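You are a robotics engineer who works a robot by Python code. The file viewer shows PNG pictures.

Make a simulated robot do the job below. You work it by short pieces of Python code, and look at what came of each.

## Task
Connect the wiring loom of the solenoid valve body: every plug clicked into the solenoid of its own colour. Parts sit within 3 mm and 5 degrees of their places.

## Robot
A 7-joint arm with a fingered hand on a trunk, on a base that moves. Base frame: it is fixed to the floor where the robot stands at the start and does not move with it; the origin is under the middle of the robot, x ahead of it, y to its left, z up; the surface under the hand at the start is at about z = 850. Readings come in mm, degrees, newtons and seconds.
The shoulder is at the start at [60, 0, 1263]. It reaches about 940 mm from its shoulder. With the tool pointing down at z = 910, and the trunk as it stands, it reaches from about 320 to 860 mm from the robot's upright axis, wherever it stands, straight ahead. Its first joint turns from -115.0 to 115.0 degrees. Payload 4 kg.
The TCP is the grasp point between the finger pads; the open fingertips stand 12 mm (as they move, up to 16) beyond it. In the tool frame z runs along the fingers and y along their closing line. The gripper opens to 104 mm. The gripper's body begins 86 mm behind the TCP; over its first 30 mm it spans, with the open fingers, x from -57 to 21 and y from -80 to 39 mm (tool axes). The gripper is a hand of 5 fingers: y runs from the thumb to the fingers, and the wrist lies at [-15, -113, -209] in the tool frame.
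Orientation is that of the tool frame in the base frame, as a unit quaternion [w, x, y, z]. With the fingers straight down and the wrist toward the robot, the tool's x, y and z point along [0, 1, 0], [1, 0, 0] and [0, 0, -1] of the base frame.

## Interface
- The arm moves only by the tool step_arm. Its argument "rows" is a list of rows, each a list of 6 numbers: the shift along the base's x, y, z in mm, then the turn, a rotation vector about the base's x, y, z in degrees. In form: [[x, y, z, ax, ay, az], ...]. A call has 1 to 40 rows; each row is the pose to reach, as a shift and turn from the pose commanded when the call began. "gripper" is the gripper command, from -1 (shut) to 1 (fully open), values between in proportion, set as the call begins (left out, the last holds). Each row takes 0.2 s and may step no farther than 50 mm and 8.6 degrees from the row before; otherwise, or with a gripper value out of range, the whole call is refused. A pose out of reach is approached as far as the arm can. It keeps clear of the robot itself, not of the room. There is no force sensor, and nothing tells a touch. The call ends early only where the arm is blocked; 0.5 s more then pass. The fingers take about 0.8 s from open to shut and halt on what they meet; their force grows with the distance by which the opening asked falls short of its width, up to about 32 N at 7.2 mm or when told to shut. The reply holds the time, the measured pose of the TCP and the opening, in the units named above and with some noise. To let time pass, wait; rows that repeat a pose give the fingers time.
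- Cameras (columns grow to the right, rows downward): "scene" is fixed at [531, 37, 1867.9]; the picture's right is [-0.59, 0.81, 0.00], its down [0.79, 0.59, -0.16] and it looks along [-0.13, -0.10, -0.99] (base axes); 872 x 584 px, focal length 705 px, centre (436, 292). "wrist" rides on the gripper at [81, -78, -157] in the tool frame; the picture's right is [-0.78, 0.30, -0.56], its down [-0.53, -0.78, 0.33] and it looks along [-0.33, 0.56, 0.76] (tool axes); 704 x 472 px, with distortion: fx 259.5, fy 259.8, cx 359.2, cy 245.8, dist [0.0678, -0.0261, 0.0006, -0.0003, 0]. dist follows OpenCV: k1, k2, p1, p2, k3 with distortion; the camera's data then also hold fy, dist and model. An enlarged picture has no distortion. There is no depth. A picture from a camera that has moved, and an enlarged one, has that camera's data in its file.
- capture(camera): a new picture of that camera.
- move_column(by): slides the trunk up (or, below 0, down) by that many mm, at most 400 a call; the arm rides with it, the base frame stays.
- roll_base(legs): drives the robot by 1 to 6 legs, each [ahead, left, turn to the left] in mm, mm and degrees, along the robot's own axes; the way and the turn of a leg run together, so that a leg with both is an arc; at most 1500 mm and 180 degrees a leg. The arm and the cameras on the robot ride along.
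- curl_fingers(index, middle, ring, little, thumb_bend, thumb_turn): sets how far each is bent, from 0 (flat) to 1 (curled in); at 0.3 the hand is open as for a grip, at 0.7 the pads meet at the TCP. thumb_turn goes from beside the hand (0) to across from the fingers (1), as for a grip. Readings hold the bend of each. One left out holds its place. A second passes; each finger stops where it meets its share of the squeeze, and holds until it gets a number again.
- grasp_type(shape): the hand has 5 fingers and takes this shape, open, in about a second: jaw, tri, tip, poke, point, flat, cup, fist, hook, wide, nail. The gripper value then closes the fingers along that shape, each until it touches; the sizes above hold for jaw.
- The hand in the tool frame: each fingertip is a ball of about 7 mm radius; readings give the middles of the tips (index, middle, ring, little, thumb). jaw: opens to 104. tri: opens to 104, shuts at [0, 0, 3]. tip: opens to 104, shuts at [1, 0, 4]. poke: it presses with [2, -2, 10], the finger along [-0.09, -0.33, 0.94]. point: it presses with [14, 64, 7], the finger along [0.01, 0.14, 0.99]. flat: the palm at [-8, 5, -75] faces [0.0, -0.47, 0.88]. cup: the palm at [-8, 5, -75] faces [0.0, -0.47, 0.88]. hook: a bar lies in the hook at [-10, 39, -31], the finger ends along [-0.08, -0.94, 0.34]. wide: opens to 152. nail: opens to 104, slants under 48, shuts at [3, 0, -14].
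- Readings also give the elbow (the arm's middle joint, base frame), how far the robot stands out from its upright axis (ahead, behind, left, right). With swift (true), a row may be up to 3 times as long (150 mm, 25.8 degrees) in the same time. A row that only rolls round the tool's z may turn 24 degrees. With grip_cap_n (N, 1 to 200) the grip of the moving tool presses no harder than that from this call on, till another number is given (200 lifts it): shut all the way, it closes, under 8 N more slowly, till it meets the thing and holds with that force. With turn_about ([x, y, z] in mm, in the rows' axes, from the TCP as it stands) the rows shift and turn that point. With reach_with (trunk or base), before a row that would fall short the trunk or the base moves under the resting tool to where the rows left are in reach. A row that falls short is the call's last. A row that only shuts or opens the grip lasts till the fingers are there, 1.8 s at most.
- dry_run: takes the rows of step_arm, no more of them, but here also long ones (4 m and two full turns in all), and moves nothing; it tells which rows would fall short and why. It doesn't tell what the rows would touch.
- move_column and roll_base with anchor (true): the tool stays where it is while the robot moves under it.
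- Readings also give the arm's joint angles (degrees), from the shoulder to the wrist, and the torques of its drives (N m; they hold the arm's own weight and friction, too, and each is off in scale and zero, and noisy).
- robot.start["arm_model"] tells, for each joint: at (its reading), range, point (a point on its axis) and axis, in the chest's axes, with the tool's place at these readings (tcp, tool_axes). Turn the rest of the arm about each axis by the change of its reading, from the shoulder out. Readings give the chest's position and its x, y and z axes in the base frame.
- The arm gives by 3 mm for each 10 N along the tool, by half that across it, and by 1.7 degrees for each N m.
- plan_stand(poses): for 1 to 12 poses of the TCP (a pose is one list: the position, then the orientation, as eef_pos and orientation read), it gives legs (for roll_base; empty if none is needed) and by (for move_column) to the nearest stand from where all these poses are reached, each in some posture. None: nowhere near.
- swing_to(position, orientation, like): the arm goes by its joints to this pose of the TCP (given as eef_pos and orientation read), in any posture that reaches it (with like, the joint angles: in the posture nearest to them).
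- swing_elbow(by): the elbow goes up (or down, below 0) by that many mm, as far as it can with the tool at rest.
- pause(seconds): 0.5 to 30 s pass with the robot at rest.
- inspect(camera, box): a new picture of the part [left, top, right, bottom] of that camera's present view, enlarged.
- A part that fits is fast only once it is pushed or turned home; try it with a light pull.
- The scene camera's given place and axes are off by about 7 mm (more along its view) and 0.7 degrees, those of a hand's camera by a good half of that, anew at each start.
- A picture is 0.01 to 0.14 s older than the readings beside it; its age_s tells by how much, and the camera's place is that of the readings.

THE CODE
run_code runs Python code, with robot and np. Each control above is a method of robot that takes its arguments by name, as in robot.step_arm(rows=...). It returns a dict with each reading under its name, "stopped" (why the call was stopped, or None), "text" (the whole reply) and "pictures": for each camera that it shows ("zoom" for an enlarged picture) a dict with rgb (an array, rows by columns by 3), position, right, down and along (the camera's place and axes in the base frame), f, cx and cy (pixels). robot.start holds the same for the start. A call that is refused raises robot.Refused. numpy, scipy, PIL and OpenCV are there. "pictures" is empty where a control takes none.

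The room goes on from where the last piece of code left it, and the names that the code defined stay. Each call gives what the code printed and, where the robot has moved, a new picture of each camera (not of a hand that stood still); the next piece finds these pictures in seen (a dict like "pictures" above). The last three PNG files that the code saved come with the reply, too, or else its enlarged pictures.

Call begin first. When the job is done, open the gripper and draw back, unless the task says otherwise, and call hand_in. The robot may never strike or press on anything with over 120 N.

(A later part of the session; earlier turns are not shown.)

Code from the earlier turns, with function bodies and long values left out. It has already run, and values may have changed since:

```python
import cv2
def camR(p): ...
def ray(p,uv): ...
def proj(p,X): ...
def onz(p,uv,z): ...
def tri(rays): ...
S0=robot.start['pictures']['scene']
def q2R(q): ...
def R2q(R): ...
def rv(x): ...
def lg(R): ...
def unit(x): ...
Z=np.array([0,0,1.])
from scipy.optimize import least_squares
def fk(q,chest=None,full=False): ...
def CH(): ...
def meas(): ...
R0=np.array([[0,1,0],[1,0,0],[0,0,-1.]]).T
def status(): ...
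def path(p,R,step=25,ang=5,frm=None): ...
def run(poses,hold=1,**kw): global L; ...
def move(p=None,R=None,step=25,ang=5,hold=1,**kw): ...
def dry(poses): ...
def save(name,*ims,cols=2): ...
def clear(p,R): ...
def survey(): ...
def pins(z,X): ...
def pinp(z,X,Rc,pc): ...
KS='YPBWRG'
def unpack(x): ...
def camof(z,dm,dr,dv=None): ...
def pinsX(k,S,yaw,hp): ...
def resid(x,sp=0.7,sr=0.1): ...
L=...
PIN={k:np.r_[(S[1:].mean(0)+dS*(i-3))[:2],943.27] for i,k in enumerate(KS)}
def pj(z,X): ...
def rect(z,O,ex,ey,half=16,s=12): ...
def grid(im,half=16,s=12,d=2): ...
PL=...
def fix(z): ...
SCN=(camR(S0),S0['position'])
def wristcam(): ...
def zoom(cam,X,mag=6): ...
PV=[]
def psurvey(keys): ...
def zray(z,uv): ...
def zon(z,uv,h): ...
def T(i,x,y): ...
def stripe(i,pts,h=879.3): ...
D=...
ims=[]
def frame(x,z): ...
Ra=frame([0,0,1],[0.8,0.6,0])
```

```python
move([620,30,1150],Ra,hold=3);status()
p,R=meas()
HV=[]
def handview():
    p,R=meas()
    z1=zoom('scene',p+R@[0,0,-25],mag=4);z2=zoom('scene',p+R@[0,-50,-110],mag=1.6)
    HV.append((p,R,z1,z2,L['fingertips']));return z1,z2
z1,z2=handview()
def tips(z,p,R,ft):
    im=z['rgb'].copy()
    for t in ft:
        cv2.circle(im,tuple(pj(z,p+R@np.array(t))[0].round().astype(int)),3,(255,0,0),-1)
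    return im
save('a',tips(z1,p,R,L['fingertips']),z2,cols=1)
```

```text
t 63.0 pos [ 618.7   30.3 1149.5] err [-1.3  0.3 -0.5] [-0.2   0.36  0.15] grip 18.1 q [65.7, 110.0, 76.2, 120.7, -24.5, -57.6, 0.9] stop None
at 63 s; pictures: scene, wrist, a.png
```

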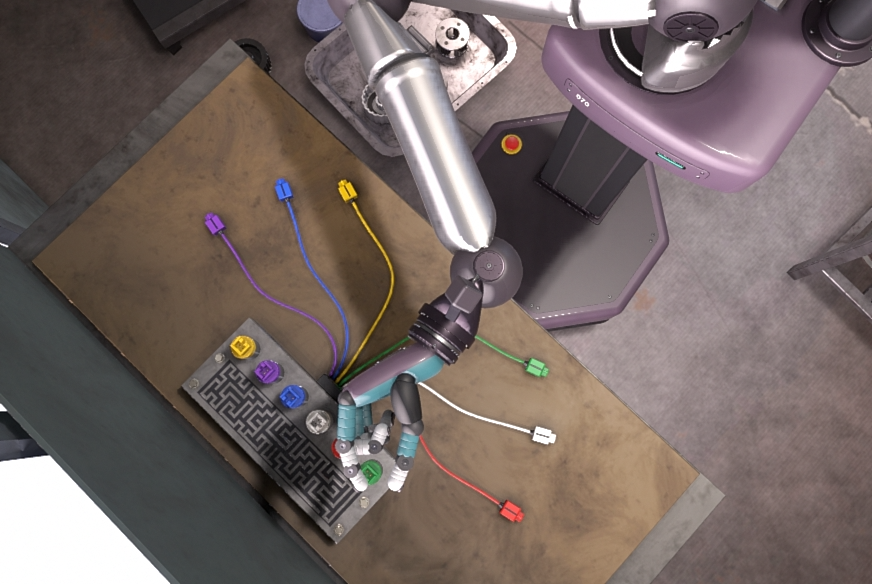

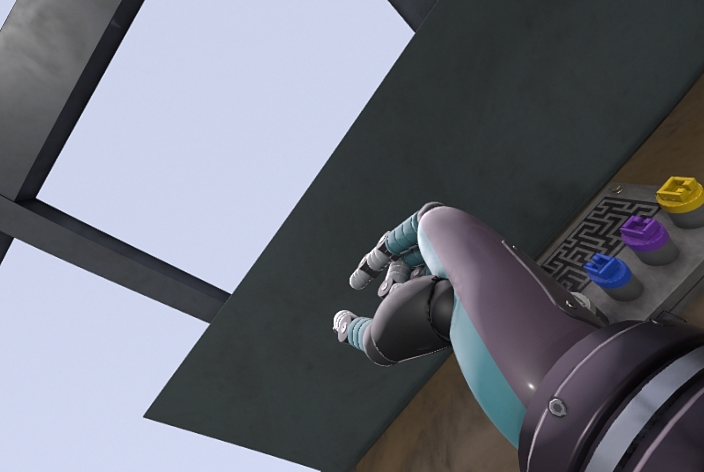

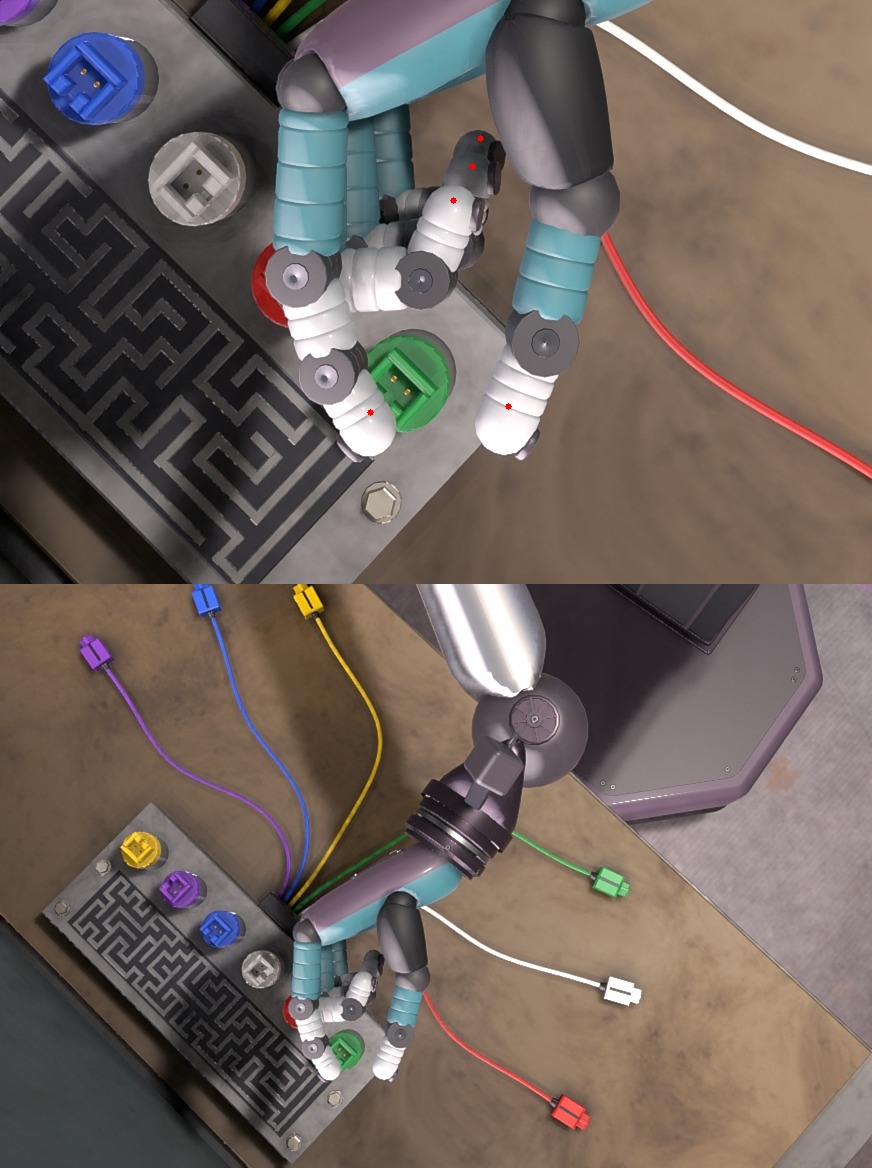

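```python
p,R,z1,z2,ft=HV[0]
SC=[(z1,p+R@np.array(ft[0]),np.array([367,429.]),2.0),(z1,p+R@np.array(ft[4]),np.array([504,428.]),2.0)]
move([450,60,1100],R0);
for p,R in [([430,70,960],R0),([540,130,960],R0),([480,160,960],rv([0,0,40])@R0)]:
    print(dry([(np.array(p,float),R)]).split('\n')[0])
    if not move(p,R,hold=3): break
    status();psurvey('GWR')
move([380,200,1080],R0,hold=2)
zs={k:zoom('scene',PIN[k]) for k in KS}
zp={k:zoom('scene',PL[k]) for k in 'YBP'}
for k,z in zs.items(): print(k,pins(z,PIN[k]),pj(z,PIN[k]))
save('a',*[z['rgb'][36:436,127:577] for z in PV[8:]],cols=3);print([(z['view'],z['k']) for z in PV[8:]])
```

```text
every row is in reach
t 70.5 pos [428.3  69.6 958.2] err [-1.7 -0.4 -1.8] [-0.  0. -0.] grip 18.1 q [27.4, 54.7, 40.6, 133.5, 34.2, -47.4, -46.2] stop None
every row is in reach
t 72.4 pos [538.7 130.2 958.3] err [-1.3  0.2 -1.7] [-0.08  0.08  0.  ] grip 18.1 q [14.3, 57.0, 38.2, 111.6, 53.2, -38.1, -60.2] stop None
every row is in reach
t 74.9 pos [479.3 159.9 959.9] err [-0.7 -0.1 -0.1] [-0.21  0.1  -0.31] grip 18.1 q [22.5, 56.3, 40.7, 117.9, 26.7, -17.5, -73.1] stop None
Y [] [[438.51 293.54]]
P [(array([430.71, 319.5 ]), np.float64(1.6016619147273359))] [[436.78 292.77]]
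B [(array([452.11, 319.11]), np.float64(1.6299891703611253))] [[436.66 293.82]]
W [(array([455.5, 295. ]), np.float64(2.025654772477456)), (array([435.74, 315.63]), np.float64(2.1177299894082493))] [[438.38 290.52]]
R [(array([434.56, 299.03]), np.float64(2.8669517925929098)), (array([454.77, 318.87]), np.float64(2.8214446212819113))] [[435.76 295.09]]
G [(array([435.58, 298.02]), np.float64(1.934131730669162)), (array([455.95, 318.07]), np.float64(1.7991923075992207))] [[434.94 295.38]]
[(13, 'G'), (13, 'W'), (13, 'R'), (14, 'W'), (14, 'R'), (15, 'G'), (15, 'W'), (15, 'R')]
at 77 s; pictures: scene, wrist, a.png
```

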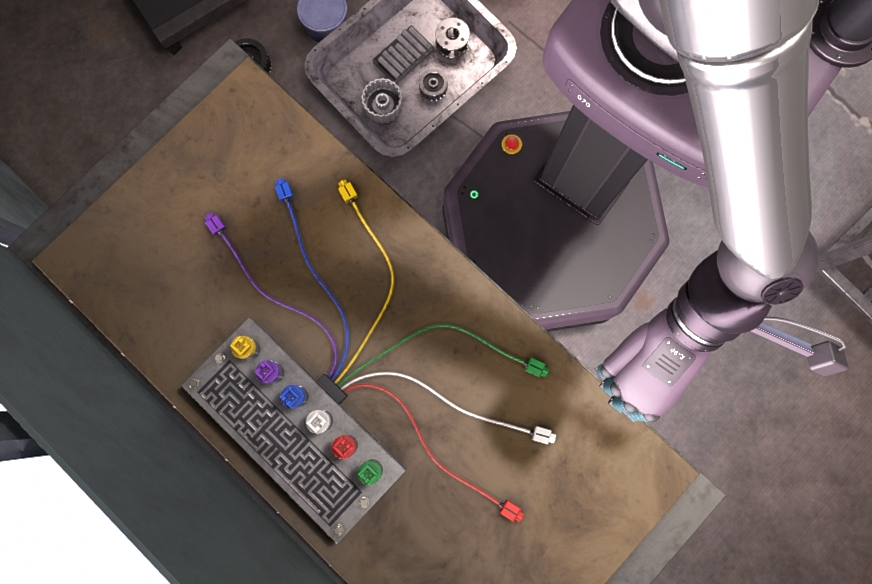

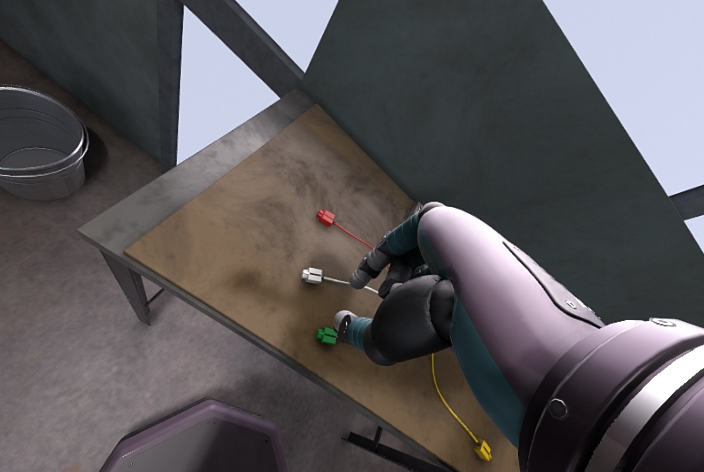

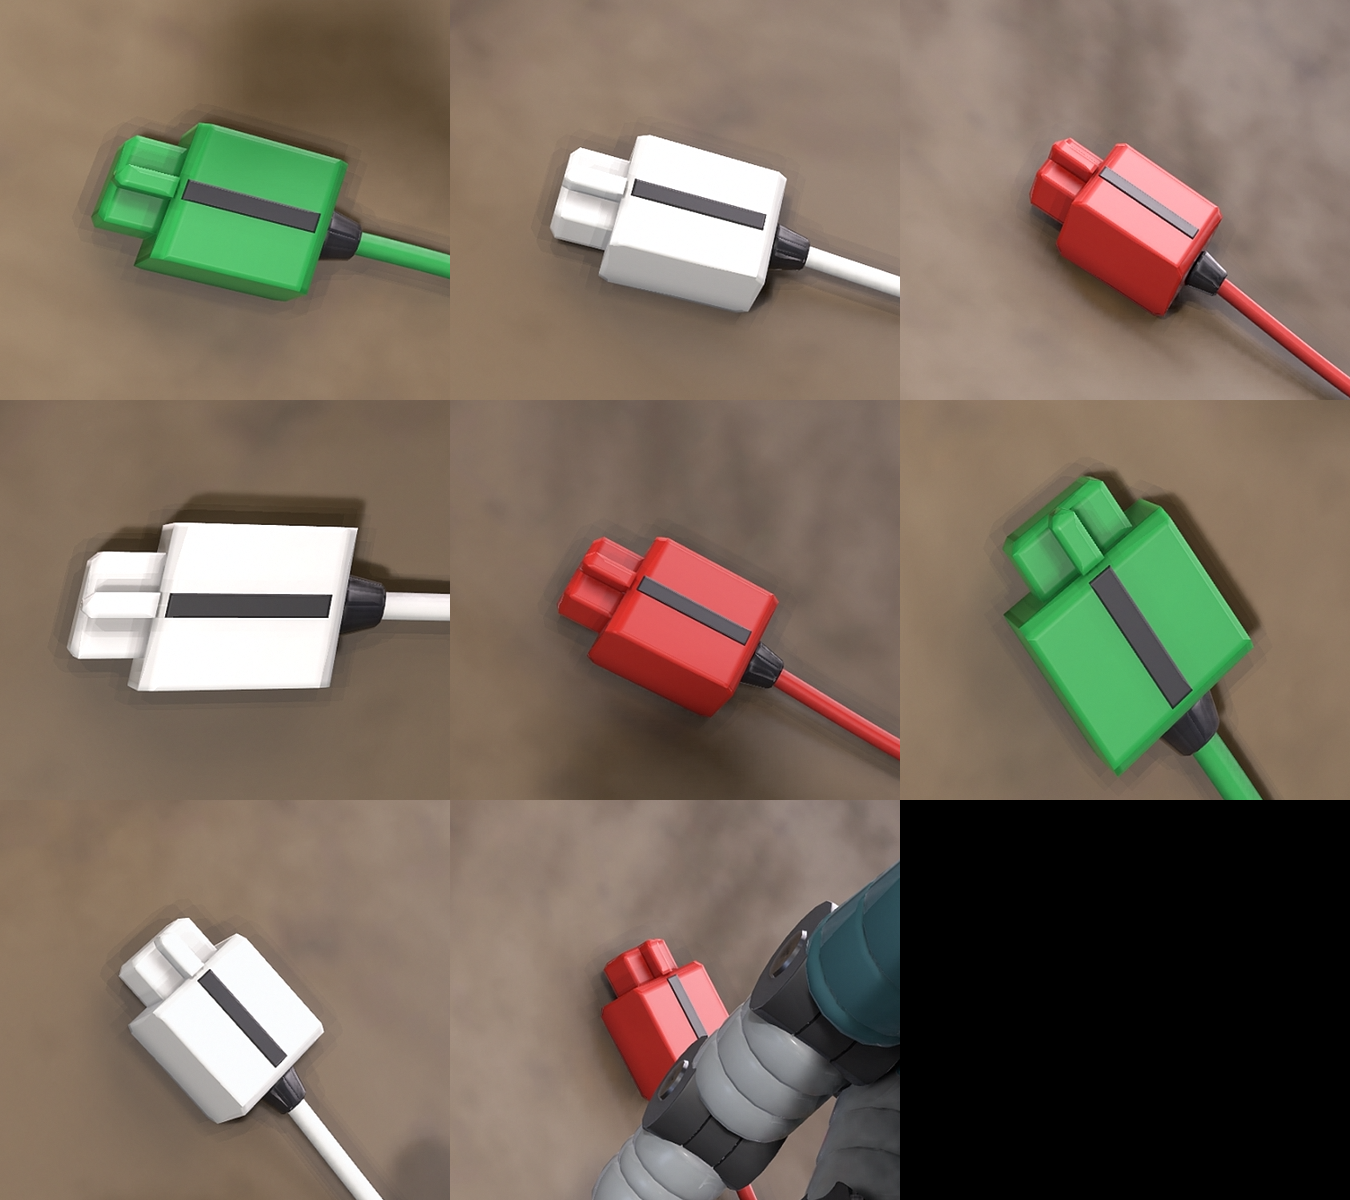

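```python
from scipy.ndimage import map_coordinates
def cbox(x0,x1,y0,y1,z0,z1,c,cz0=None,cz1=None):
    cz0=c if cz0 is None else cz0;cz1=c if cz1 is None else cz1
    V=[]
    for x,sx in((x0,1),(x1,-1)):
        for y,sy in((y0,1),(y1,-1)):
            for z,sz,cz in((z0,1,cz0),(z1,-1,cz1)):
                V+=[(x+sx*c,y,z+sz*cz),(x,y+sy*c,z+sz*cz),(x+sx*c,y+sy*c,z)]
    return np.array(V,float)
def ring(r,z,n=16): t=np.arange(n)*2*np.pi/n;return np.c_[r*np.cos(t),r*np.sin(t),np.full(n,z)]
PD=np.array([9.6,7.25,10.9,6,3.9,18.9,6.5,-8.95,9.85,0.8,1.2,0.15,-16.5])
def plugparts(d=None):
    d=PD if d is None else d
    hw,hk,ha,nw,nk,na,rk,s0,s1,c,cz,sh,re=d
    return [cbox(-hw,hw,-hk,hk,-ha,ha,c,cz,cz),cbox(-nw,nw,-nk,nk,ha-2,na,0.7,1,1),cbox(-1.4,1.4,nk-1,rk,ha-2,na,0.6,1,1.2),
            np.r_[ring(3.7,-ha),ring(2.2,re)],np.array([(-1.38,hk+sh,s0),(1.38,hk+sh,s0),(1.38,hk+sh,s1),(-1.38,hk+sh,s1)])]
from scipy.spatial import ConvexHull
def hit(eq,o,X):
    # does segment o->X enter the convex body (eq) before X ?
    n,d=eq[:,:3],eq[:,3];a=n@o+d;b=(X-o)@n.T
    with np.errstate(divide='ignore',invalid='ignore'): t=-a/b
    tin=np.where(b<0,t,-np.inf).max(1);tout=np.where(b>0,t,np.inf).min(1)
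    return (tin<tout-1e-4),tin
def samples(z,parts,p,R,sp=0.8,occ=(),skip=()):
    o=R.T@(z['pc']-p);out=[]
    eqs=[ConvexHull(V).equations if len(V)>4 else None for V in parts]
    for ip,V in enumerate(parts):
        if ip in skip: continue
        if len(V)==4 and unit(o-V.mean(0))[1]<0.15: continue
        uv=pj(z,p+V@R.T);idx=cv2.convexHull(uv.astype(np.float32),returnPoints=False)[:,0];ce=uv[idx].mean(0)
        for i,j in zip(idx,np.roll(idx,-1)):
            l=np.linalg.norm(V[i]-V[j]);e=uv[j]-uv[i]
            if l<1.9 or np.linalg.norm(e)<5: continue
            n=np.array([e[1],-e[0]])/np.linalg.norm(e);n*=np.sign(n@(uv[i]-ce))
            m=max(1,int(l/sp)-1);t=(np.arange(m)+1)/(m+1);X=V[i]+t[:,None]*(V[j]-V[i]);ok=np.ones(m,bool)
            if len(V)>4:
                for jp,eq in enumerate(eqs):
                    if jp!=ip and eq is not None:
                        h,tin=hit(eq,o,X);ok&=~(h&((tin<1.0)|((ip!=3)&(jp!=3))))
            Xw=p+X@R.T
            for c,r in occ:
                dd=Xw-z['pc'];ln=np.linalg.norm(dd,axis=1);dd/=ln[:,None];s=dd@(c-z['pc'])
                ok&=~((np.linalg.norm(np.cross(dd,c-z['pc']),axis=1)<r)&(s<ln+2))
            out+=[(ip,i,j,tt,n) for tt,k in zip(t,ok) if k]
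    return out
def spts(parts,sm): return np.array([parts[ip][i]*(1-t)+parts[ip][j]*t for ip,i,j,t,n in sm])
def feat(z):
    if 'ft' not in z:
        f=np.sqrt(cv2.GaussianBlur(z['rgb'].astype(np.float32),(0,0),0.8)/255)
        z['ft']=np.dstack([f.mean(2)*0.7,(f[...,0]-f[...,1])*1.5,(f[...,2]-(f[...,0]+f[...,1])/2)*1.5])
    return z['ft']
def search(z,uv,n,r,thr=0.012):
    s=np.arange(-r-1,r+1.01,0.5);P=uv[:,None]+s[None,:,None]*n[:,None]
    F=feat(z);pr=np.stack([map_coordinates(F[...,c],[P[...,1],P[...,0]],order=1,mode='nearest') for c in range(3)],-1)
    g=np.linalg.norm(pr[:,2:]-pr[:,:-2],axis=2);s=s[1:-1]
    pk=(g[:,1:-1]>=g[:,2:])&(g[:,1:-1]>=g[:,:-2])
    sc=g[:,1:-1]*pk*np.exp(-0.5*(s[1:-1]/(0.7*r))**2);i=sc.argmax(1)+1;k=np.arange(len(uv))
    a,b,c=g[k,i-1],g[k,i],g[k,i+1];off=s[i]+0.25*(a-c)/np.minimum(a-2*b+c,-1e-9)
    H,W=F.shape[:2]
    ok=(b>thr)&(sc.max(1)>0)&(uv[:,0]>r)&(uv[:,0]<W-r)&(uv[:,1]>r)&(uv[:,1]<H-r)
    return uv+np.where(ok,off,0)[:,None]*n,ok
def scale(z,p): return z['f']/((p-z['pc'])@z['Rc'][:,2])
def fit(zs,p,R,parts=None,rads=(2.5,1.5,1,0.6,0.4,0.4),prior=(5,10),occ=(),skip=(),free=True):
    parts=plugparts() if parts is None else parts;p0,R0_=np.array(p,float),R.copy();p=p0.copy()
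    nz=len(zs);sh=np.zeros((nz,2))
    pw=np.r_[np.broadcast_to(prior[0],3),np.broadcast_to(prior[1],3)]
    for r in rads:
        ob=[]
        for iz,z in enumerate(zs):
            sm=samples(z,parts,p,R,occ=occ,skip=skip);X=spts(parts,sm);n=np.array([s[4] for s in sm]);sc=scale(z,p)
            q,ok=search(z,pj(z,p+X@R.T)+sh[iz]*sc,n,max(2,r*sc));ob.append((z,X[ok],q[ok],n[ok],sc,len(ok)))
        def f(x):
            Rn=R0_@rv(x[3:6]);pn=p0+R0_@x[:3];s_=np.r_[np.zeros(2),x[6:]].reshape(-1,2)
            return np.concatenate([((pj(z,pn+X@Rn.T)+s_[i]*sc-q)*n).sum(1)/sc/(0.06+0.1*r) for i,(z,X,q,n,sc,_) in enumerate(ob)])
        def g(x):
            e=f(x);return np.r_[np.sign(e)*np.sqrt(np.log1p(e*e)),x[:6]/pw,x[6:]/(0.5 if free else 0.01)]
        x0=np.r_[R0_.T@(p-p0),lg(R0_.T@R),sh[1:].ravel()]
        s=least_squares(g,x0,max_nfev=30);x=s.x;R=R0_@rv(x[3:6]);p=p0+R0_@x[:3];sh[1:]=x[6:].reshape(-1,2)
    e=f(x)*(0.06+0.1*r);cov=np.linalg.inv(s.jac.T@s.jac)
    return p,R,dict(n=len(e),tot=sum(o[5] for o in ob),inl=int((np.abs(e)<0.15).sum()),sd=np.sqrt(np.diag(cov))[:6].round(2),sh=sh.round(2).tolist())
def draw(z,p,R,parts=None,im=None,col=(0,255,255),sh=(0,0),occ=()):
    parts=plugparts() if parts is None else parts
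    im=z['rgb'].copy() if im is None else im
    sm=samples(z,parts,p,R,sp=0.7,occ=occ)
    for q in pj(z,p+spts(parts,sm)@R.T)+np.array(sh)*scale(z,p): cv2.circle(im,tuple((q*8).round().astype(int)),6,col,-1,cv2.LINE_AA,3)
    return im
def pframe(a,k): a=unit(a);k=unit(k-a*(a@k));return np.c_[np.cross(k,a),k,a]
PP={}
D2={8:[(320,215),(317,229),(188,180),(183,198)],11:[(331,595),(329,616),(170,594),(166,616)],10:[(1199,231),(1194,238),(1105,167),(1100,176)],0:D[0],2:D[2],1:D[1]}
for i,pts in D2.items():
    j=i-8 if i>=8 else i
    P=np.array([zon(PV[i],(x-(j%3)*450+127,y-(j//3)*400+36),879.3) for x,y in pts]);a=unit(P[2]+P[3]-P[0]-P[1])
    PP[PV[i]['k']]=(P.mean(0)-7.4*Z-0.45*a,pframe(a,Z))
good=[z for i,z in enumerate(PV) if i not in(4,7,15)]
ims=[]
for k in KS:
    zz=[z for z in good if z['k']==k]
    p,R,inf=fit(zz,*PP[k],rads=(1.5,1,0.6,0.4));PP[k]=(p,R);print(k,p,R[:,2],R[:,1],inf)
    ims+=[draw(z,p,R,sh=s)[36:436,127:577] for z,s in zip(zz,inf['sh'])]
save('a',*ims[:12],cols=4)
```

```text
Y [ 355.76 -253.8   873.88] [-0.42 -0.91 -0.02] [-0.01 -0.01  1.  ] {'n': 375, 'tot': 382, 'inl': 289, 'sd': array([0.02, 0.23, 0.03, 0.28, 0.06, 0.1 ]), 'sh': [[0.0, 0.0], [-1.3, 0.15]]}
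P [ 504.89 -378.97  877.55] [-0.31 -0.95  0.  ] [-0.    0.01  1.  ] {'n': 186, 'tot': 190, 'inl': 151, 'sd': array([0.1 , 0.26, 0.03, 0.28, 0.14, 0.16]), 'sh': [[0.0, 0.0]]}
B [ 409.   -330.11  874.96] [-0.55 -0.83 -0.01] [ 0.01 -0.02  1.  ] {'n': 551, 'tot': 553, 'inl': 414, 'sd': array([0.01, 0.15, 0.02, 0.14, 0.05, 0.07]), 'sh': [[0.0, 0.0], [-1.04, 0.3], [-1.83, -0.01]]}
W [473.83 173.62 873.59] [-0.34  0.94 -0.02] [0.   0.02 1.  ] {'n': 554, 'tot': 557, 'inl': 395, 'sd': array([0.07, 0.14, 0.02, 0.15, 0.06, 0.11]), 'sh': [[0.0, 0.0], [-1.56, -1.27], [0.17, -1.02]]}
R [577.85 194.84 877.13] [-0.09  1.    0.04] [ 0.   -0.04  1.  ] {'n': 263, 'tot': 361, 'inl': 181, 'sd': array([0.24, 0.25, 0.05, 0.28, 0.2 , 0.16]), 'sh': [[0.0, 0.0], [0.17, -2.19]]}
G [403.41 113.43 871.42] [-0.18  0.98 -0.07] [-0.02  0.07  1.  ] {'n': 367, 'tot': 383, 'inl': 296, 'sd': array([0.03, 0.19, 0.03, 0.29, 0.06, 0.09]), 'sh': [[0.0, 0.0], [-0.16, -1.33]]}
at 77 s; pictures: a.png
```

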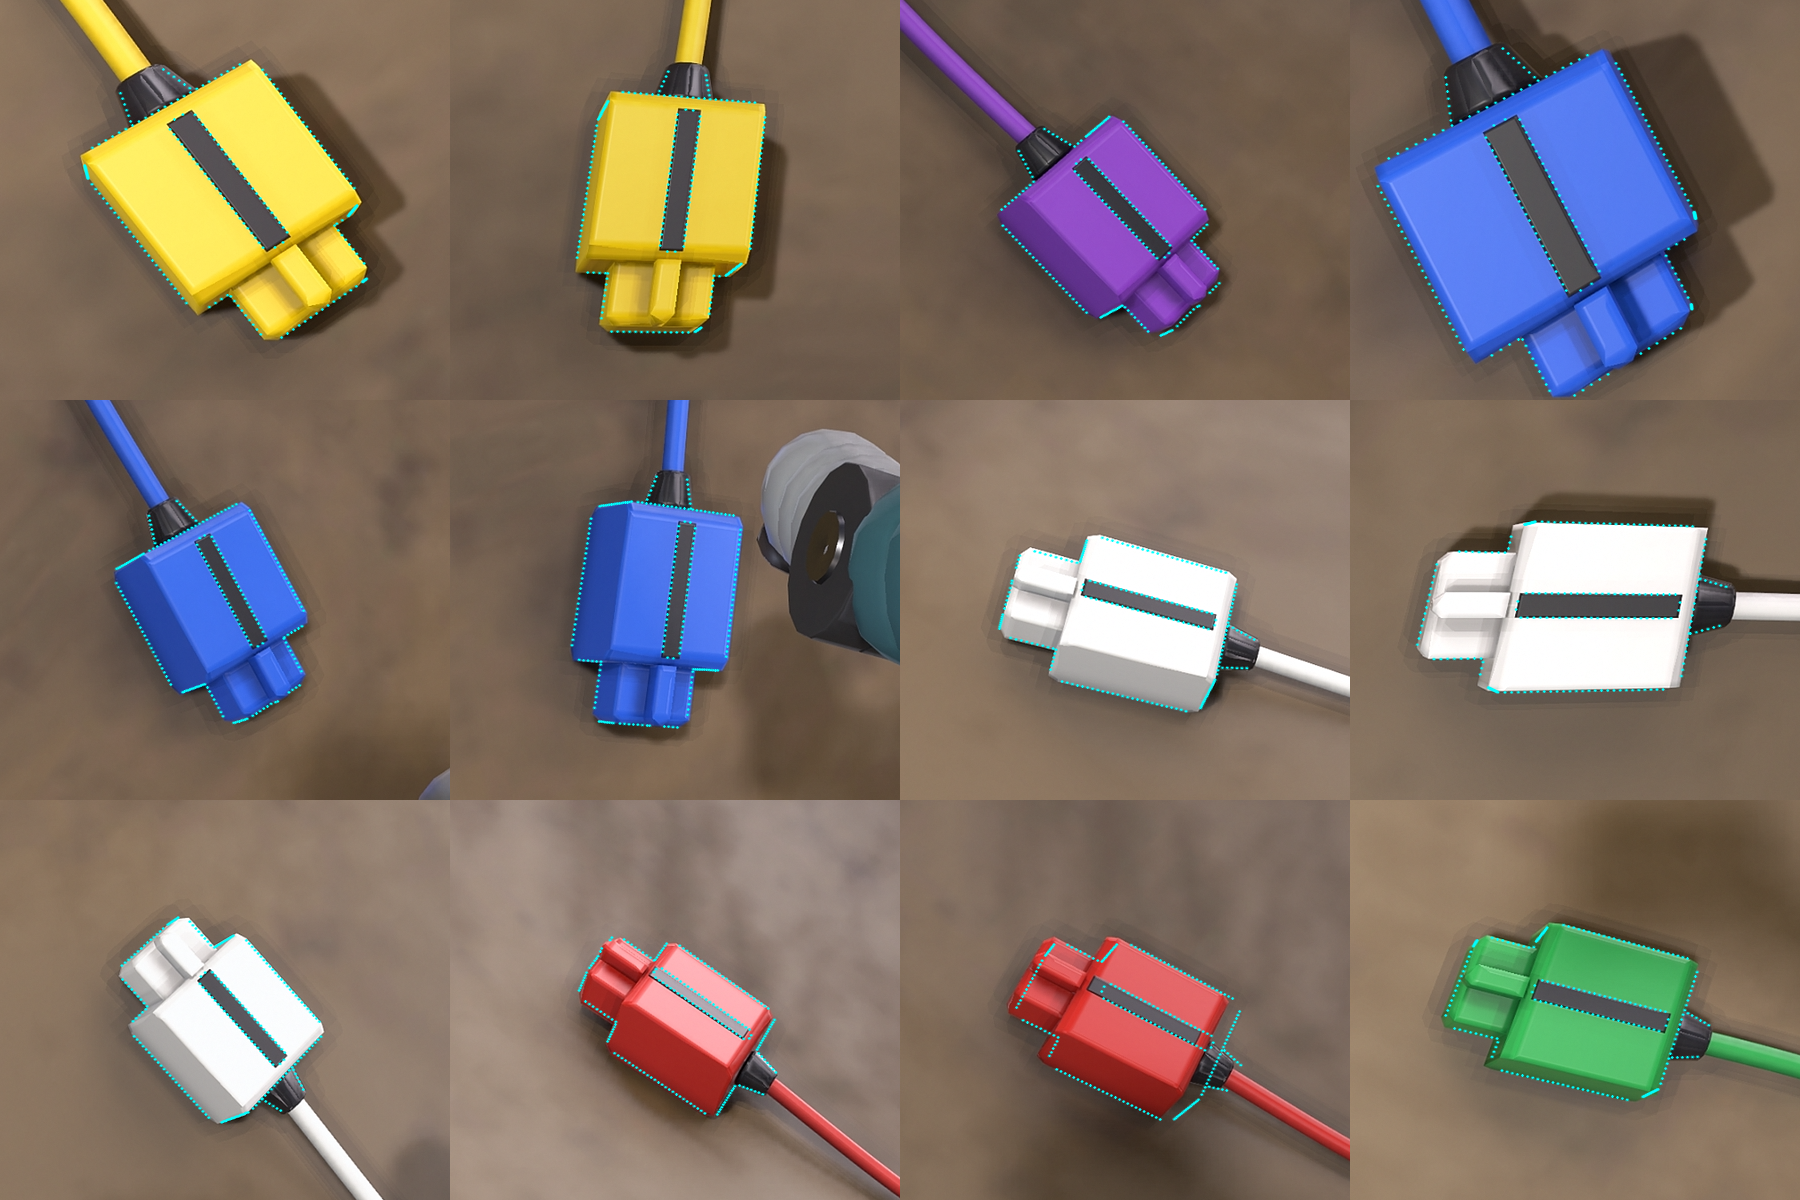

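```python
PD=np.array([9.6,7.25,10.9,6,3.9,18.9,6.5,-8.95,9.85,0.8,1.2,0.15,-16.5,0,0,1.38,3.7,2.2]);PD0=PD.copy()
def plugparts(d=None):
    d=PD if d is None else d
    hw,hk,ha,nw,nk,na,rk,s0,s1,c,cz,sh,re,no,ro,sw,r0,r1=d
    return [cbox(-hw,hw,-hk,hk,-ha,ha,c,cz,cz),cbox(-nw,nw,no-nk,no+nk,ha-2,na,0.7,1,1),cbox(-1.4,1.4,nk-1,rk,ha-2,na,0.6,1,1.2),
            np.r_[ring(r0,-ha),ring(r1,re)]+[0,ro,0],np.array([(-sw,hk+sh,s0),(sw,hk+sh,s0),(sw,hk+sh,s1),(-sw,hk+sh,s1)])]
# per-picture initial poses
for z in good:
    p,R=PP[z['k']]
    if z['k']=='R': p=p+(872-p[2])*unit(p-PV[10]['pc'])/unit(p-PV[10]['pc'])[2]
    z['fit']=fit([z],p,pframe(R[:,2]*[1,1,0],Z),rads=(3,2,1.5,1,0.6,0.4),prior=(5,2))
vs=sorted({z['view'] for z in good})
def un(x): return x[:18],x[18],x[19:37].reshape(6,3),x[37:].reshape(-1,3)
def ppose(x,k):
    d,h,P,V=un(x);P=P[KS.index(k)];return np.array([P[0],P[1],h]),pframe([np.cos(np.radians(P[2])),np.sin(np.radians(P[2])),0],Z)
xx=np.r_[PD,872,np.array([[*PP[k][0][:2],np.degrees(np.arctan2(PP[k][1][1,2],PP[k][1][0,2]))] for k in KS]).ravel(),np.zeros(3*len(vs))]
for it in range(4):
    parts=plugparts(un(xx)[0]);ob=[]
    for z in good:
        if it==0: p,R=z['fit'][:2]
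        else:
            p,R=ppose(xx,z['k']);p=p+un(xx)[3][vs.index(z['view'])]
        sm=samples(z,parts,p,R);n=np.array([s[4] for s in sm]);sc=scale(z,p)
        q,ok=search(z,pj(z,p+spts(parts,sm)@R.T),n,0.5*sc);ob.append((z,[s for s,o in zip(sm,ok) if o],q[ok],n[ok],sc))
    def f(x):
        d,h,P,V=un(x);parts=plugparts(d);e=[]
        for z,sm,q,n,sc in ob:
            p,R=ppose(x,z['k']);p=p+V[vs.index(z['view'])]
            e.append(((pj(z,p+spts(parts,sm)@R.T)-q)*n).sum(1)/sc/0.1)
        return np.r_[np.concatenate(e),V.ravel()/0.5*3,(d-PD0)/0.7]
    s=least_squares(f,xx,loss='soft_l1' if it==0 else 'cauchy',max_nfev=15);xx=s.x
    print(np.median(np.abs(s.fun)),*un(xx),sep='\n') if it==3 else None
PD=un(xx)[0].copy();PP={k:ppose(xx,k) for k in KS}
save('a',*[draw(z,PP[z['k']][0]+un(xx)[3][vs.index(z['view'])],PP[z['k']][1])[36:436,127:577] for z in good[:12]],cols=4)
```

```text
0.39683548919373707
[  9.37   7.18  10.69   5.93   4.51  18.54   6.5   -8.77   9.7   -0.01   0.34   0.29 -16.56  -0.     0.04   1.34   3.86   2.52]
875.7149588811575
[[ 640.18 -255.16 -115.31]
 [ 788.92 -379.04 -108.13]
 [ 692.68 -330.24 -123.58]
 [1056.79  374.62  109.98]
 [1163.    396.37   94.13]
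 [ 986.33  315.49  100.79]]
[[-283.6    -0.04    0.56]
 [-284.75    1.13    0.23]
 [-286.12    1.23    0.98]
 [-583.89 -201.     -0.18]
 [-582.5  -198.66   -0.04]
 [-583.16 -199.94   -0.44]]
at 77 s; pictures: a.png
```

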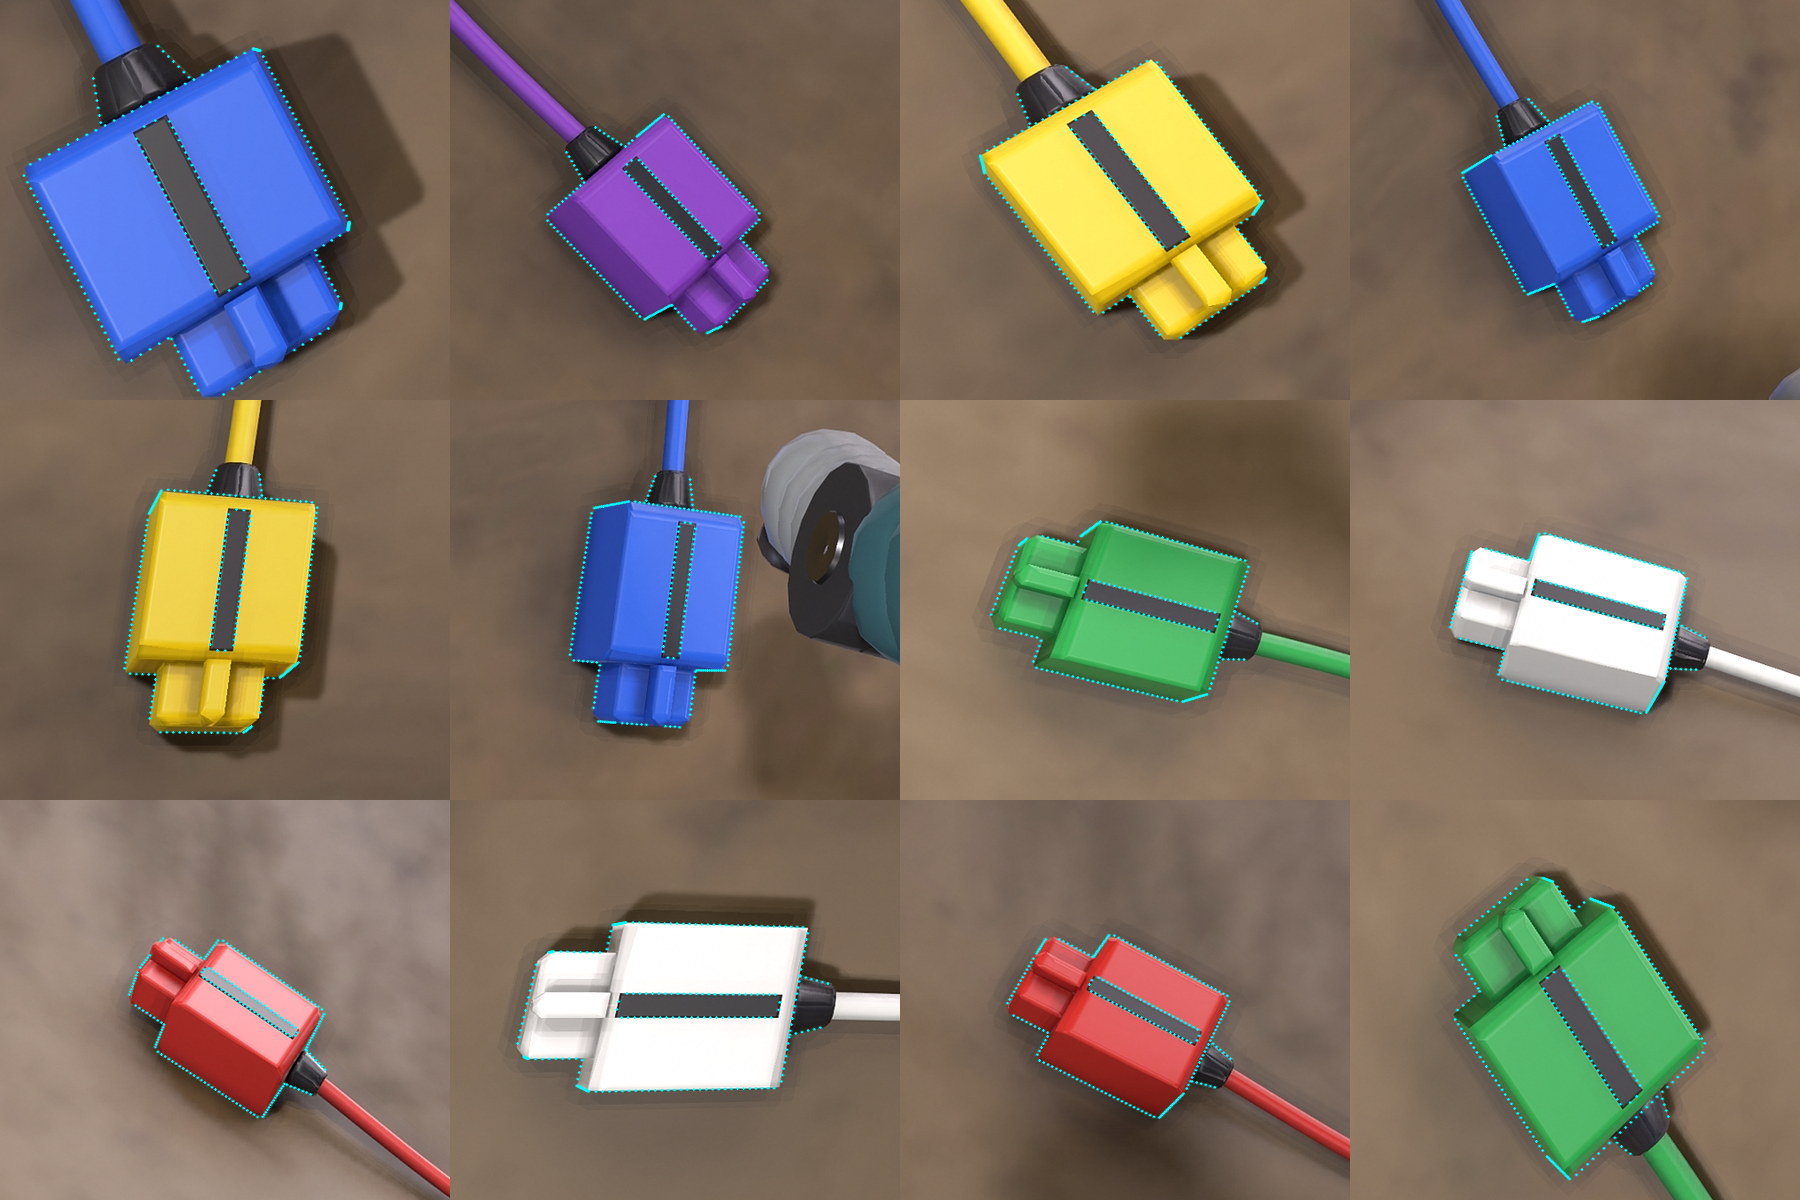

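```python
def loft(secs):
    return np.array([(sx*hx+ox,oy+sy*hy,z) for z,hx,hy,ox,oy in secs for sx in(-1,1) for sy in(-1,1)],float)
PD=np.array([9.45,7.2,10.8,5.95,4.0,18.7,6.5,-8.85,9.8,0.6,1.2,0.29,-16.6,1.0,1.4,1.35,3.86,2.5]);PD0=PD.copy()
def plugparts(d=None):
    d=PD if d is None else d
    hw,hk,ha,nw,nk,na,rk,s0,s1,c,cz,sh,re,nc,ncz,sw,r0,r1=d
    return [loft([(-ha,hw-c,hk-c,0,0),(-ha+cz,hw,hk,0,0),(ha-cz,hw,hk,0,0),(ha,hw-c,hk-c,0,0)]),
            loft([(ha-2,nw,nk,0,0),(na-ncz,nw,nk,0,0),(na,nw-nc,nk-nc,0,0)]),
            loft([(ha-2,1.4,2,0,rk-2),(na-ncz,1.4,2,0,rk-2),(na,0.4,1.1,0,rk-2)]),
            np.r_[ring(r0,-ha),ring(r1,re)],np.array([(-sw,hk+sh,s0),(sw,hk+sh,s0),(sw,hk+sh,s1),(-sw,hk+sh,s1)])]
d,h,P,V=un(xx);P=P.copy();V=V.copy()
P[:3,:2]+=V[:3,:2].mean(0);P[3:,:2]+=V[3:,:2].mean(0);V[:3,:2]-=V[:3,:2].mean(0);V[3:,:2]-=V[3:,:2].mean(0)
xx=np.r_[PD,h,P.ravel(),V.ravel()]
def rob(e): return np.sign(e)*np.sqrt(np.log1p(e*e))
for it in range(5):
    parts=plugparts(un(xx)[0]);ob=[]
    for z in good:
        p,R=ppose(xx,z['k']);p=p+un(xx)[3][vs.index(z['view'])]
        if it<2:
            p,R,_=fit([z],p,R,parts=parts,rads=(2,1,0.6,0.4),prior=(2,1))
        sm=samples(z,parts,p,R);n=np.array([s[4] for s in sm]);sc=scale(z,p)
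        q,ok=search(z,pj(z,p+spts(parts,sm)@R.T),n,0.5*sc);ob.append((z,[s for s,o in zip(sm,ok) if o],q[ok],n[ok],sc))
    def f(x):
        d,h,P,V=un(x);parts=plugparts(d);e=[]
        for z,sm,q,n,sc in ob:
            p,R=ppose(x,z['k']);p=p+V[vs.index(z['view'])]
            e.append(((pj(z,p+spts(parts,sm)@R.T)-q)*n).sum(1)/sc/0.1)
        return np.r_[rob(np.concatenate(e)/(3 if it<2 else 1)),V.ravel()/0.5*2,(d-PD0)/0.5]
    s=least_squares(f,xx,max_nfev=15);xx=s.x
print(np.median(np.abs(s.fun)),*un(xx),sep='\n')
PD=un(xx)[0].copy();PP={k:ppose(xx,k) for k in KS}
save('a',*[draw(z,PP[z['k']][0]+un(xx)[3][vs.index(z['view'])],PP[z['k']][1])[36:436,127:577] for z in good[:12]],cols=4)
```

```text
0.36223535086664893
[  9.52   7.33  11.03   6.02   3.91  18.91   6.5   -8.94   9.85   0.7    0.15   0.28 -16.63   0.99   1.04   1.36   3.9    2.63]
871.7834953297737
[[ 355.38 -253.68 -115.27]
 [ 506.84 -379.82 -108.15]
 [ 408.82 -330.05 -123.62]
 [ 474.88  174.67  109.99]
 [ 582.83  196.78   94.13]
 [ 403.25  114.61  100.83]]
[[-0.01 -0.12  0.07]
 [ 0.55 -0.15  0.1 ]
 [-0.53  0.27  0.77]
 [-0.02 -0.7  -0.27]
 [-0.42  0.69 -0.15]
 [ 0.43  0.01 -0.53]]
at 77 s; pictures: a.png
```

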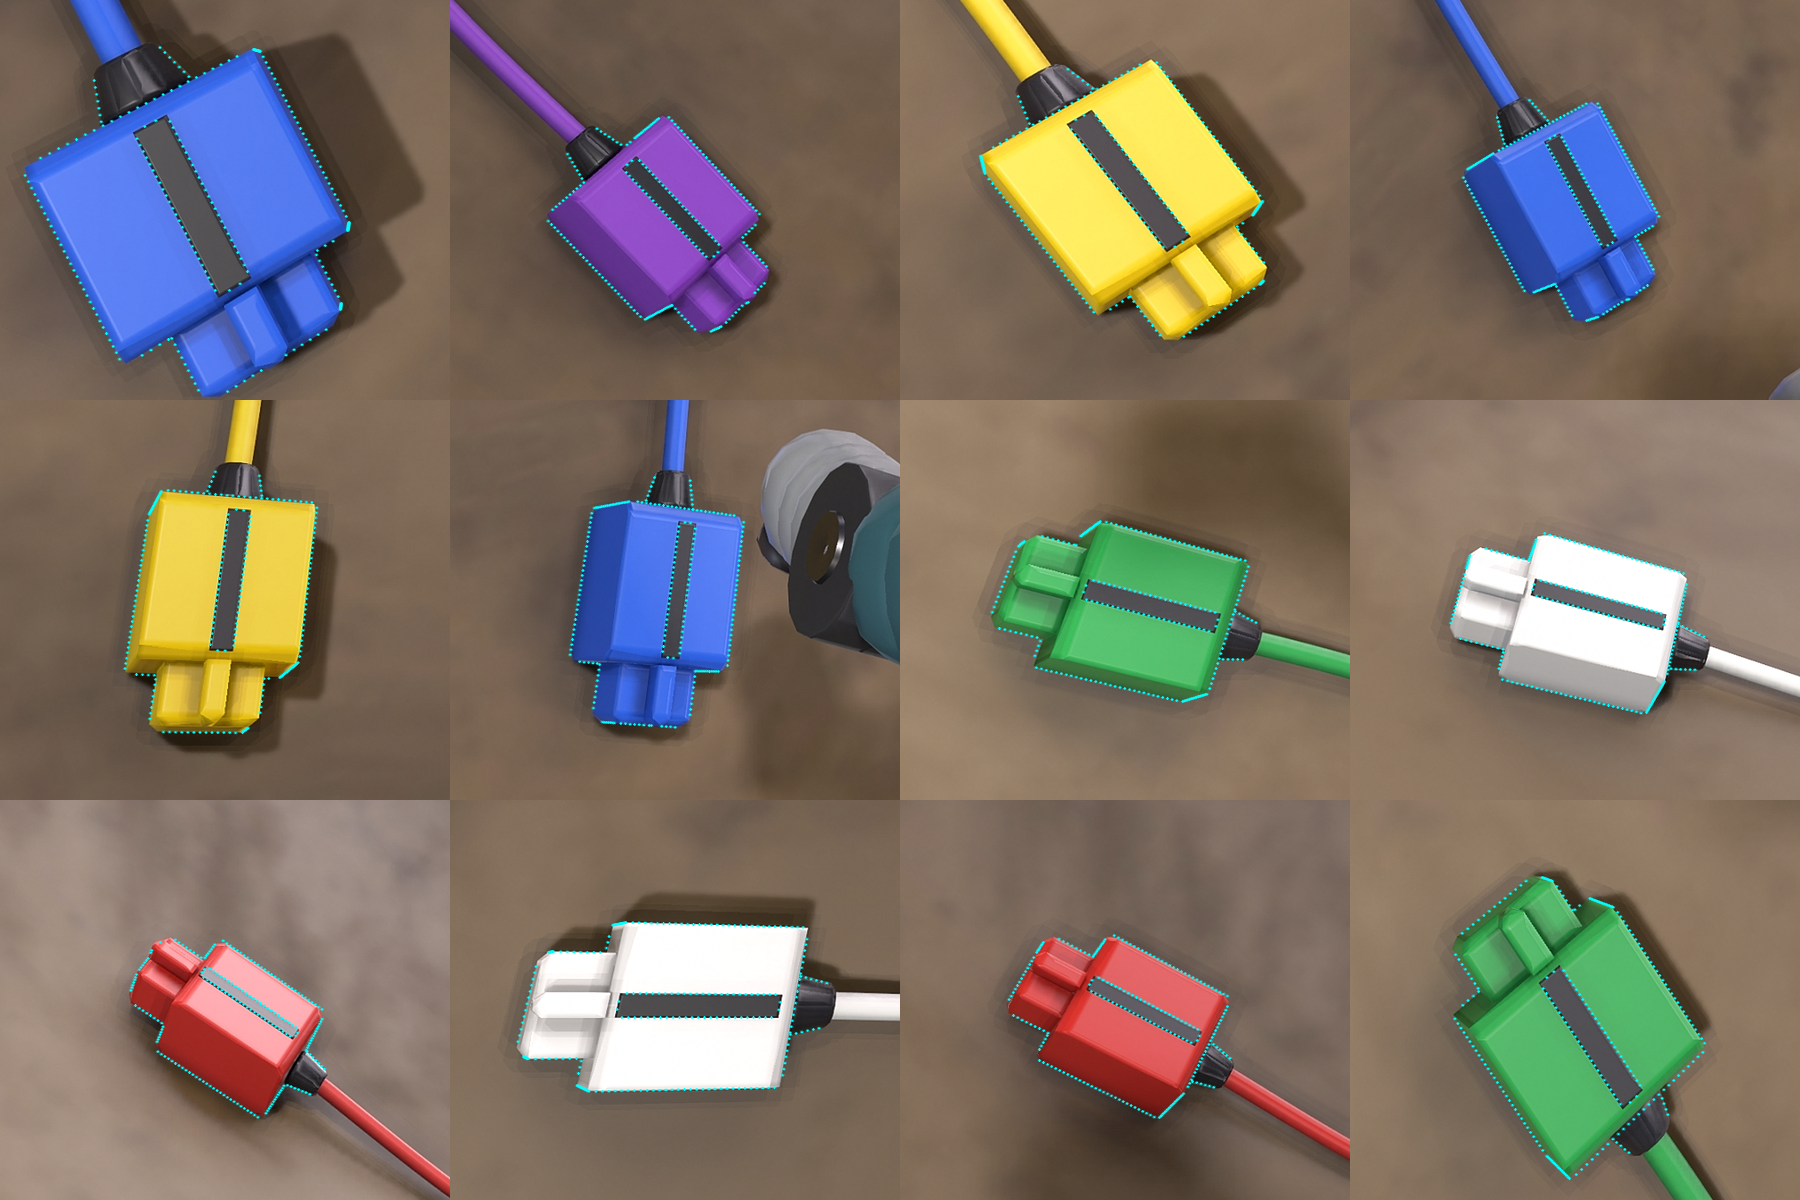

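```python
def plugparts(d=None):
    d=PD if d is None else d
    hw,hk,ha,nw,nk,na,rk,s0,s1,c,cz,sh,re,nc,ncz,sw,r0,r1,cw=d
    return [loft([(-ha,hw-cw,hk-c,0,0),(-ha+cz,hw,hk,0,0),(ha-cz,hw,hk,0,0),(ha,hw-cw,hk-c,0,0)]),
            loft([(ha-2,nw,nk,0,0),(na-ncz,nw,nk,0,0),(na,nw-nc,nk-nc,0,0)]),
            loft([(ha-2,1.4,2,0,rk-2),(na-ncz,1.4,2,0,rk-2),(na,0.4,1.1,0,rk-2)]),
            np.r_[ring(r0,-ha),ring(r1,re)],np.array([(-sw,hk+sh,s0),(sw,hk+sh,s0),(sw,hk+sh,s1),(-sw,hk+sh,s1)])]
PD=np.r_[PD,0.3];PD[9]=1;PD[10]=1;PD0=PD.copy()
xx=np.r_[PD,xx[18:]]
def un(x): return x[:19],x[19],x[20:38].reshape(6,3),x[38:].reshape(-1,3)
for it in range(3):
    parts=plugparts(un(xx)[0]);ob=[]
    for z in good:
        p,R=ppose(xx,z['k']);p=p+un(xx)[3][vs.index(z['view'])]
        sm=samples(z,parts,p,R,sp=0.6);n=np.array([s[4] for s in sm]);sc=scale(z,p)
        q,ok=search(z,pj(z,p+spts(parts,sm)@R.T),n,0.6*sc);ob.append((z,[s for s,o in zip(sm,ok) if o],q[ok],n[ok],sc))
    s=least_squares(f,xx,max_nfev=15);xx=s.x
print(np.median(np.abs(s.fun)),un(xx)[0],un(xx)[1])
PD=un(xx)[0].copy();PP={k:ppose(xx,k) for k in KS};PL={k:PP[k][0] for k in KS}
SC=SC[:2]
for k in 'WRG':
    z=zs[k];c=np.mean([a for a,_ in pins(z,PIN[k])],0);SC.append((z,PIN[k],c,0.7))
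def fitscene():
    global SCN
    def ff(x):
        Rc=camR(S0)@rv(x[3:]);pc=S0['position']+x[:3]
        return np.r_[np.concatenate([(pinp(z,X,Rc,pc)[0]-c)/s for z,X,c,s in SC]),x[:3]/8,x[3:]/0.8]
    s=least_squares(ff,np.zeros(6));SCN=(camR(S0)@rv(s.x[3:]),S0['position']+s.x[:3]);print(s.x,s.fun)
fitscene()
ims=[]
for k in KS:
    z=zoom('scene',PL[k]);p,R,inf=fit([z],*PP[k],rads=(5,4,3,2,1,0.6),prior=(4,1));print(k,p-PP[k][0],inf)
    SC.append((z,PP[k][0],pj(z,p)[0],1.5));ims.append(draw(z,p,R)[192:392,336:536])
fitscene();save('a',*ims,cols=6)
```

```text
0.32765666008870203 [  9.51   7.37  11.01   6.02   3.92  18.97   6.5   -8.9    9.9    1.47   1.01   0.24 -16.63   1.03   1.05   1.36   3.91   2.62   0.02] 871.7681329577497
[-15.87   2.45  -3.68  -0.59  -0.72   0.61] [-0.01  1.2   0.59 -1.66  0.22 -0.07  0.05 -0.09 -0.41  0.28 -1.98  0.31 -0.46 -0.74 -0.9   0.76]
Y [-0.36  0.19  1.88] {'n': 139, 'tot': 186, 'inl': 101, 'sd': array([0.04, 2.19, 0.72, 0.85, 0.12, 0.16]), 'sh': [[0.0, 0.0]]}
P [0.86 4.41 5.78] {'n': 178, 'tot': 178, 'inl': 146, 'sd': array([0.15, 1.22, 0.49, 0.33, 0.09, 0.14]), 'sh': [[0.0, 0.0]]}
B [1.08 2.47 0.08] {'n': 178, 'tot': 178, 'inl': 152, 'sd': array([0.13, 1.15, 0.42, 0.32, 0.09, 0.14]), 'sh': [[0.0, 0.0]]}
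W [ 2.18 -1.49  4.19] {'n': 177, 'tot': 177, 'inl': 167, 'sd': array([0.02, 1.16, 0.17, 0.34, 0.08, 0.2 ]), 'sh': [[0.0, 0.0]]}
R [ 1.58 -0.63 -0.13] {'n': 183, 'tot': 183, 'inl': 159, 'sd': array([0.09, 1.14, 0.18, 0.33, 0.07, 0.13]), 'sh': [[0.0, 0.0]]}
G [ 2.02 -0.61 -3.28] {'n': 183, 'tot': 183, 'inl': 126, 'sd': array([0.12, 1.34, 0.13, 0.33, 0.1 , 0.15]), 'sh': [[0.0, 0.0]]}
[-15.03   0.89   0.88  -0.57  -0.6    0.46] [ 0.57  0.91  0.78 -1.8   1.05  0.89 -0.52  0.36 -2.43  0.18  1.1   6.4   0.06 -2.48 -1.15 -2.41  1.28 -1.12 -0.09 -2.25  2.37 -0.78 -1.88  0.11
  0.11 -0.72 -0.75  0.58]
at 77 s; pictures: a.png
```

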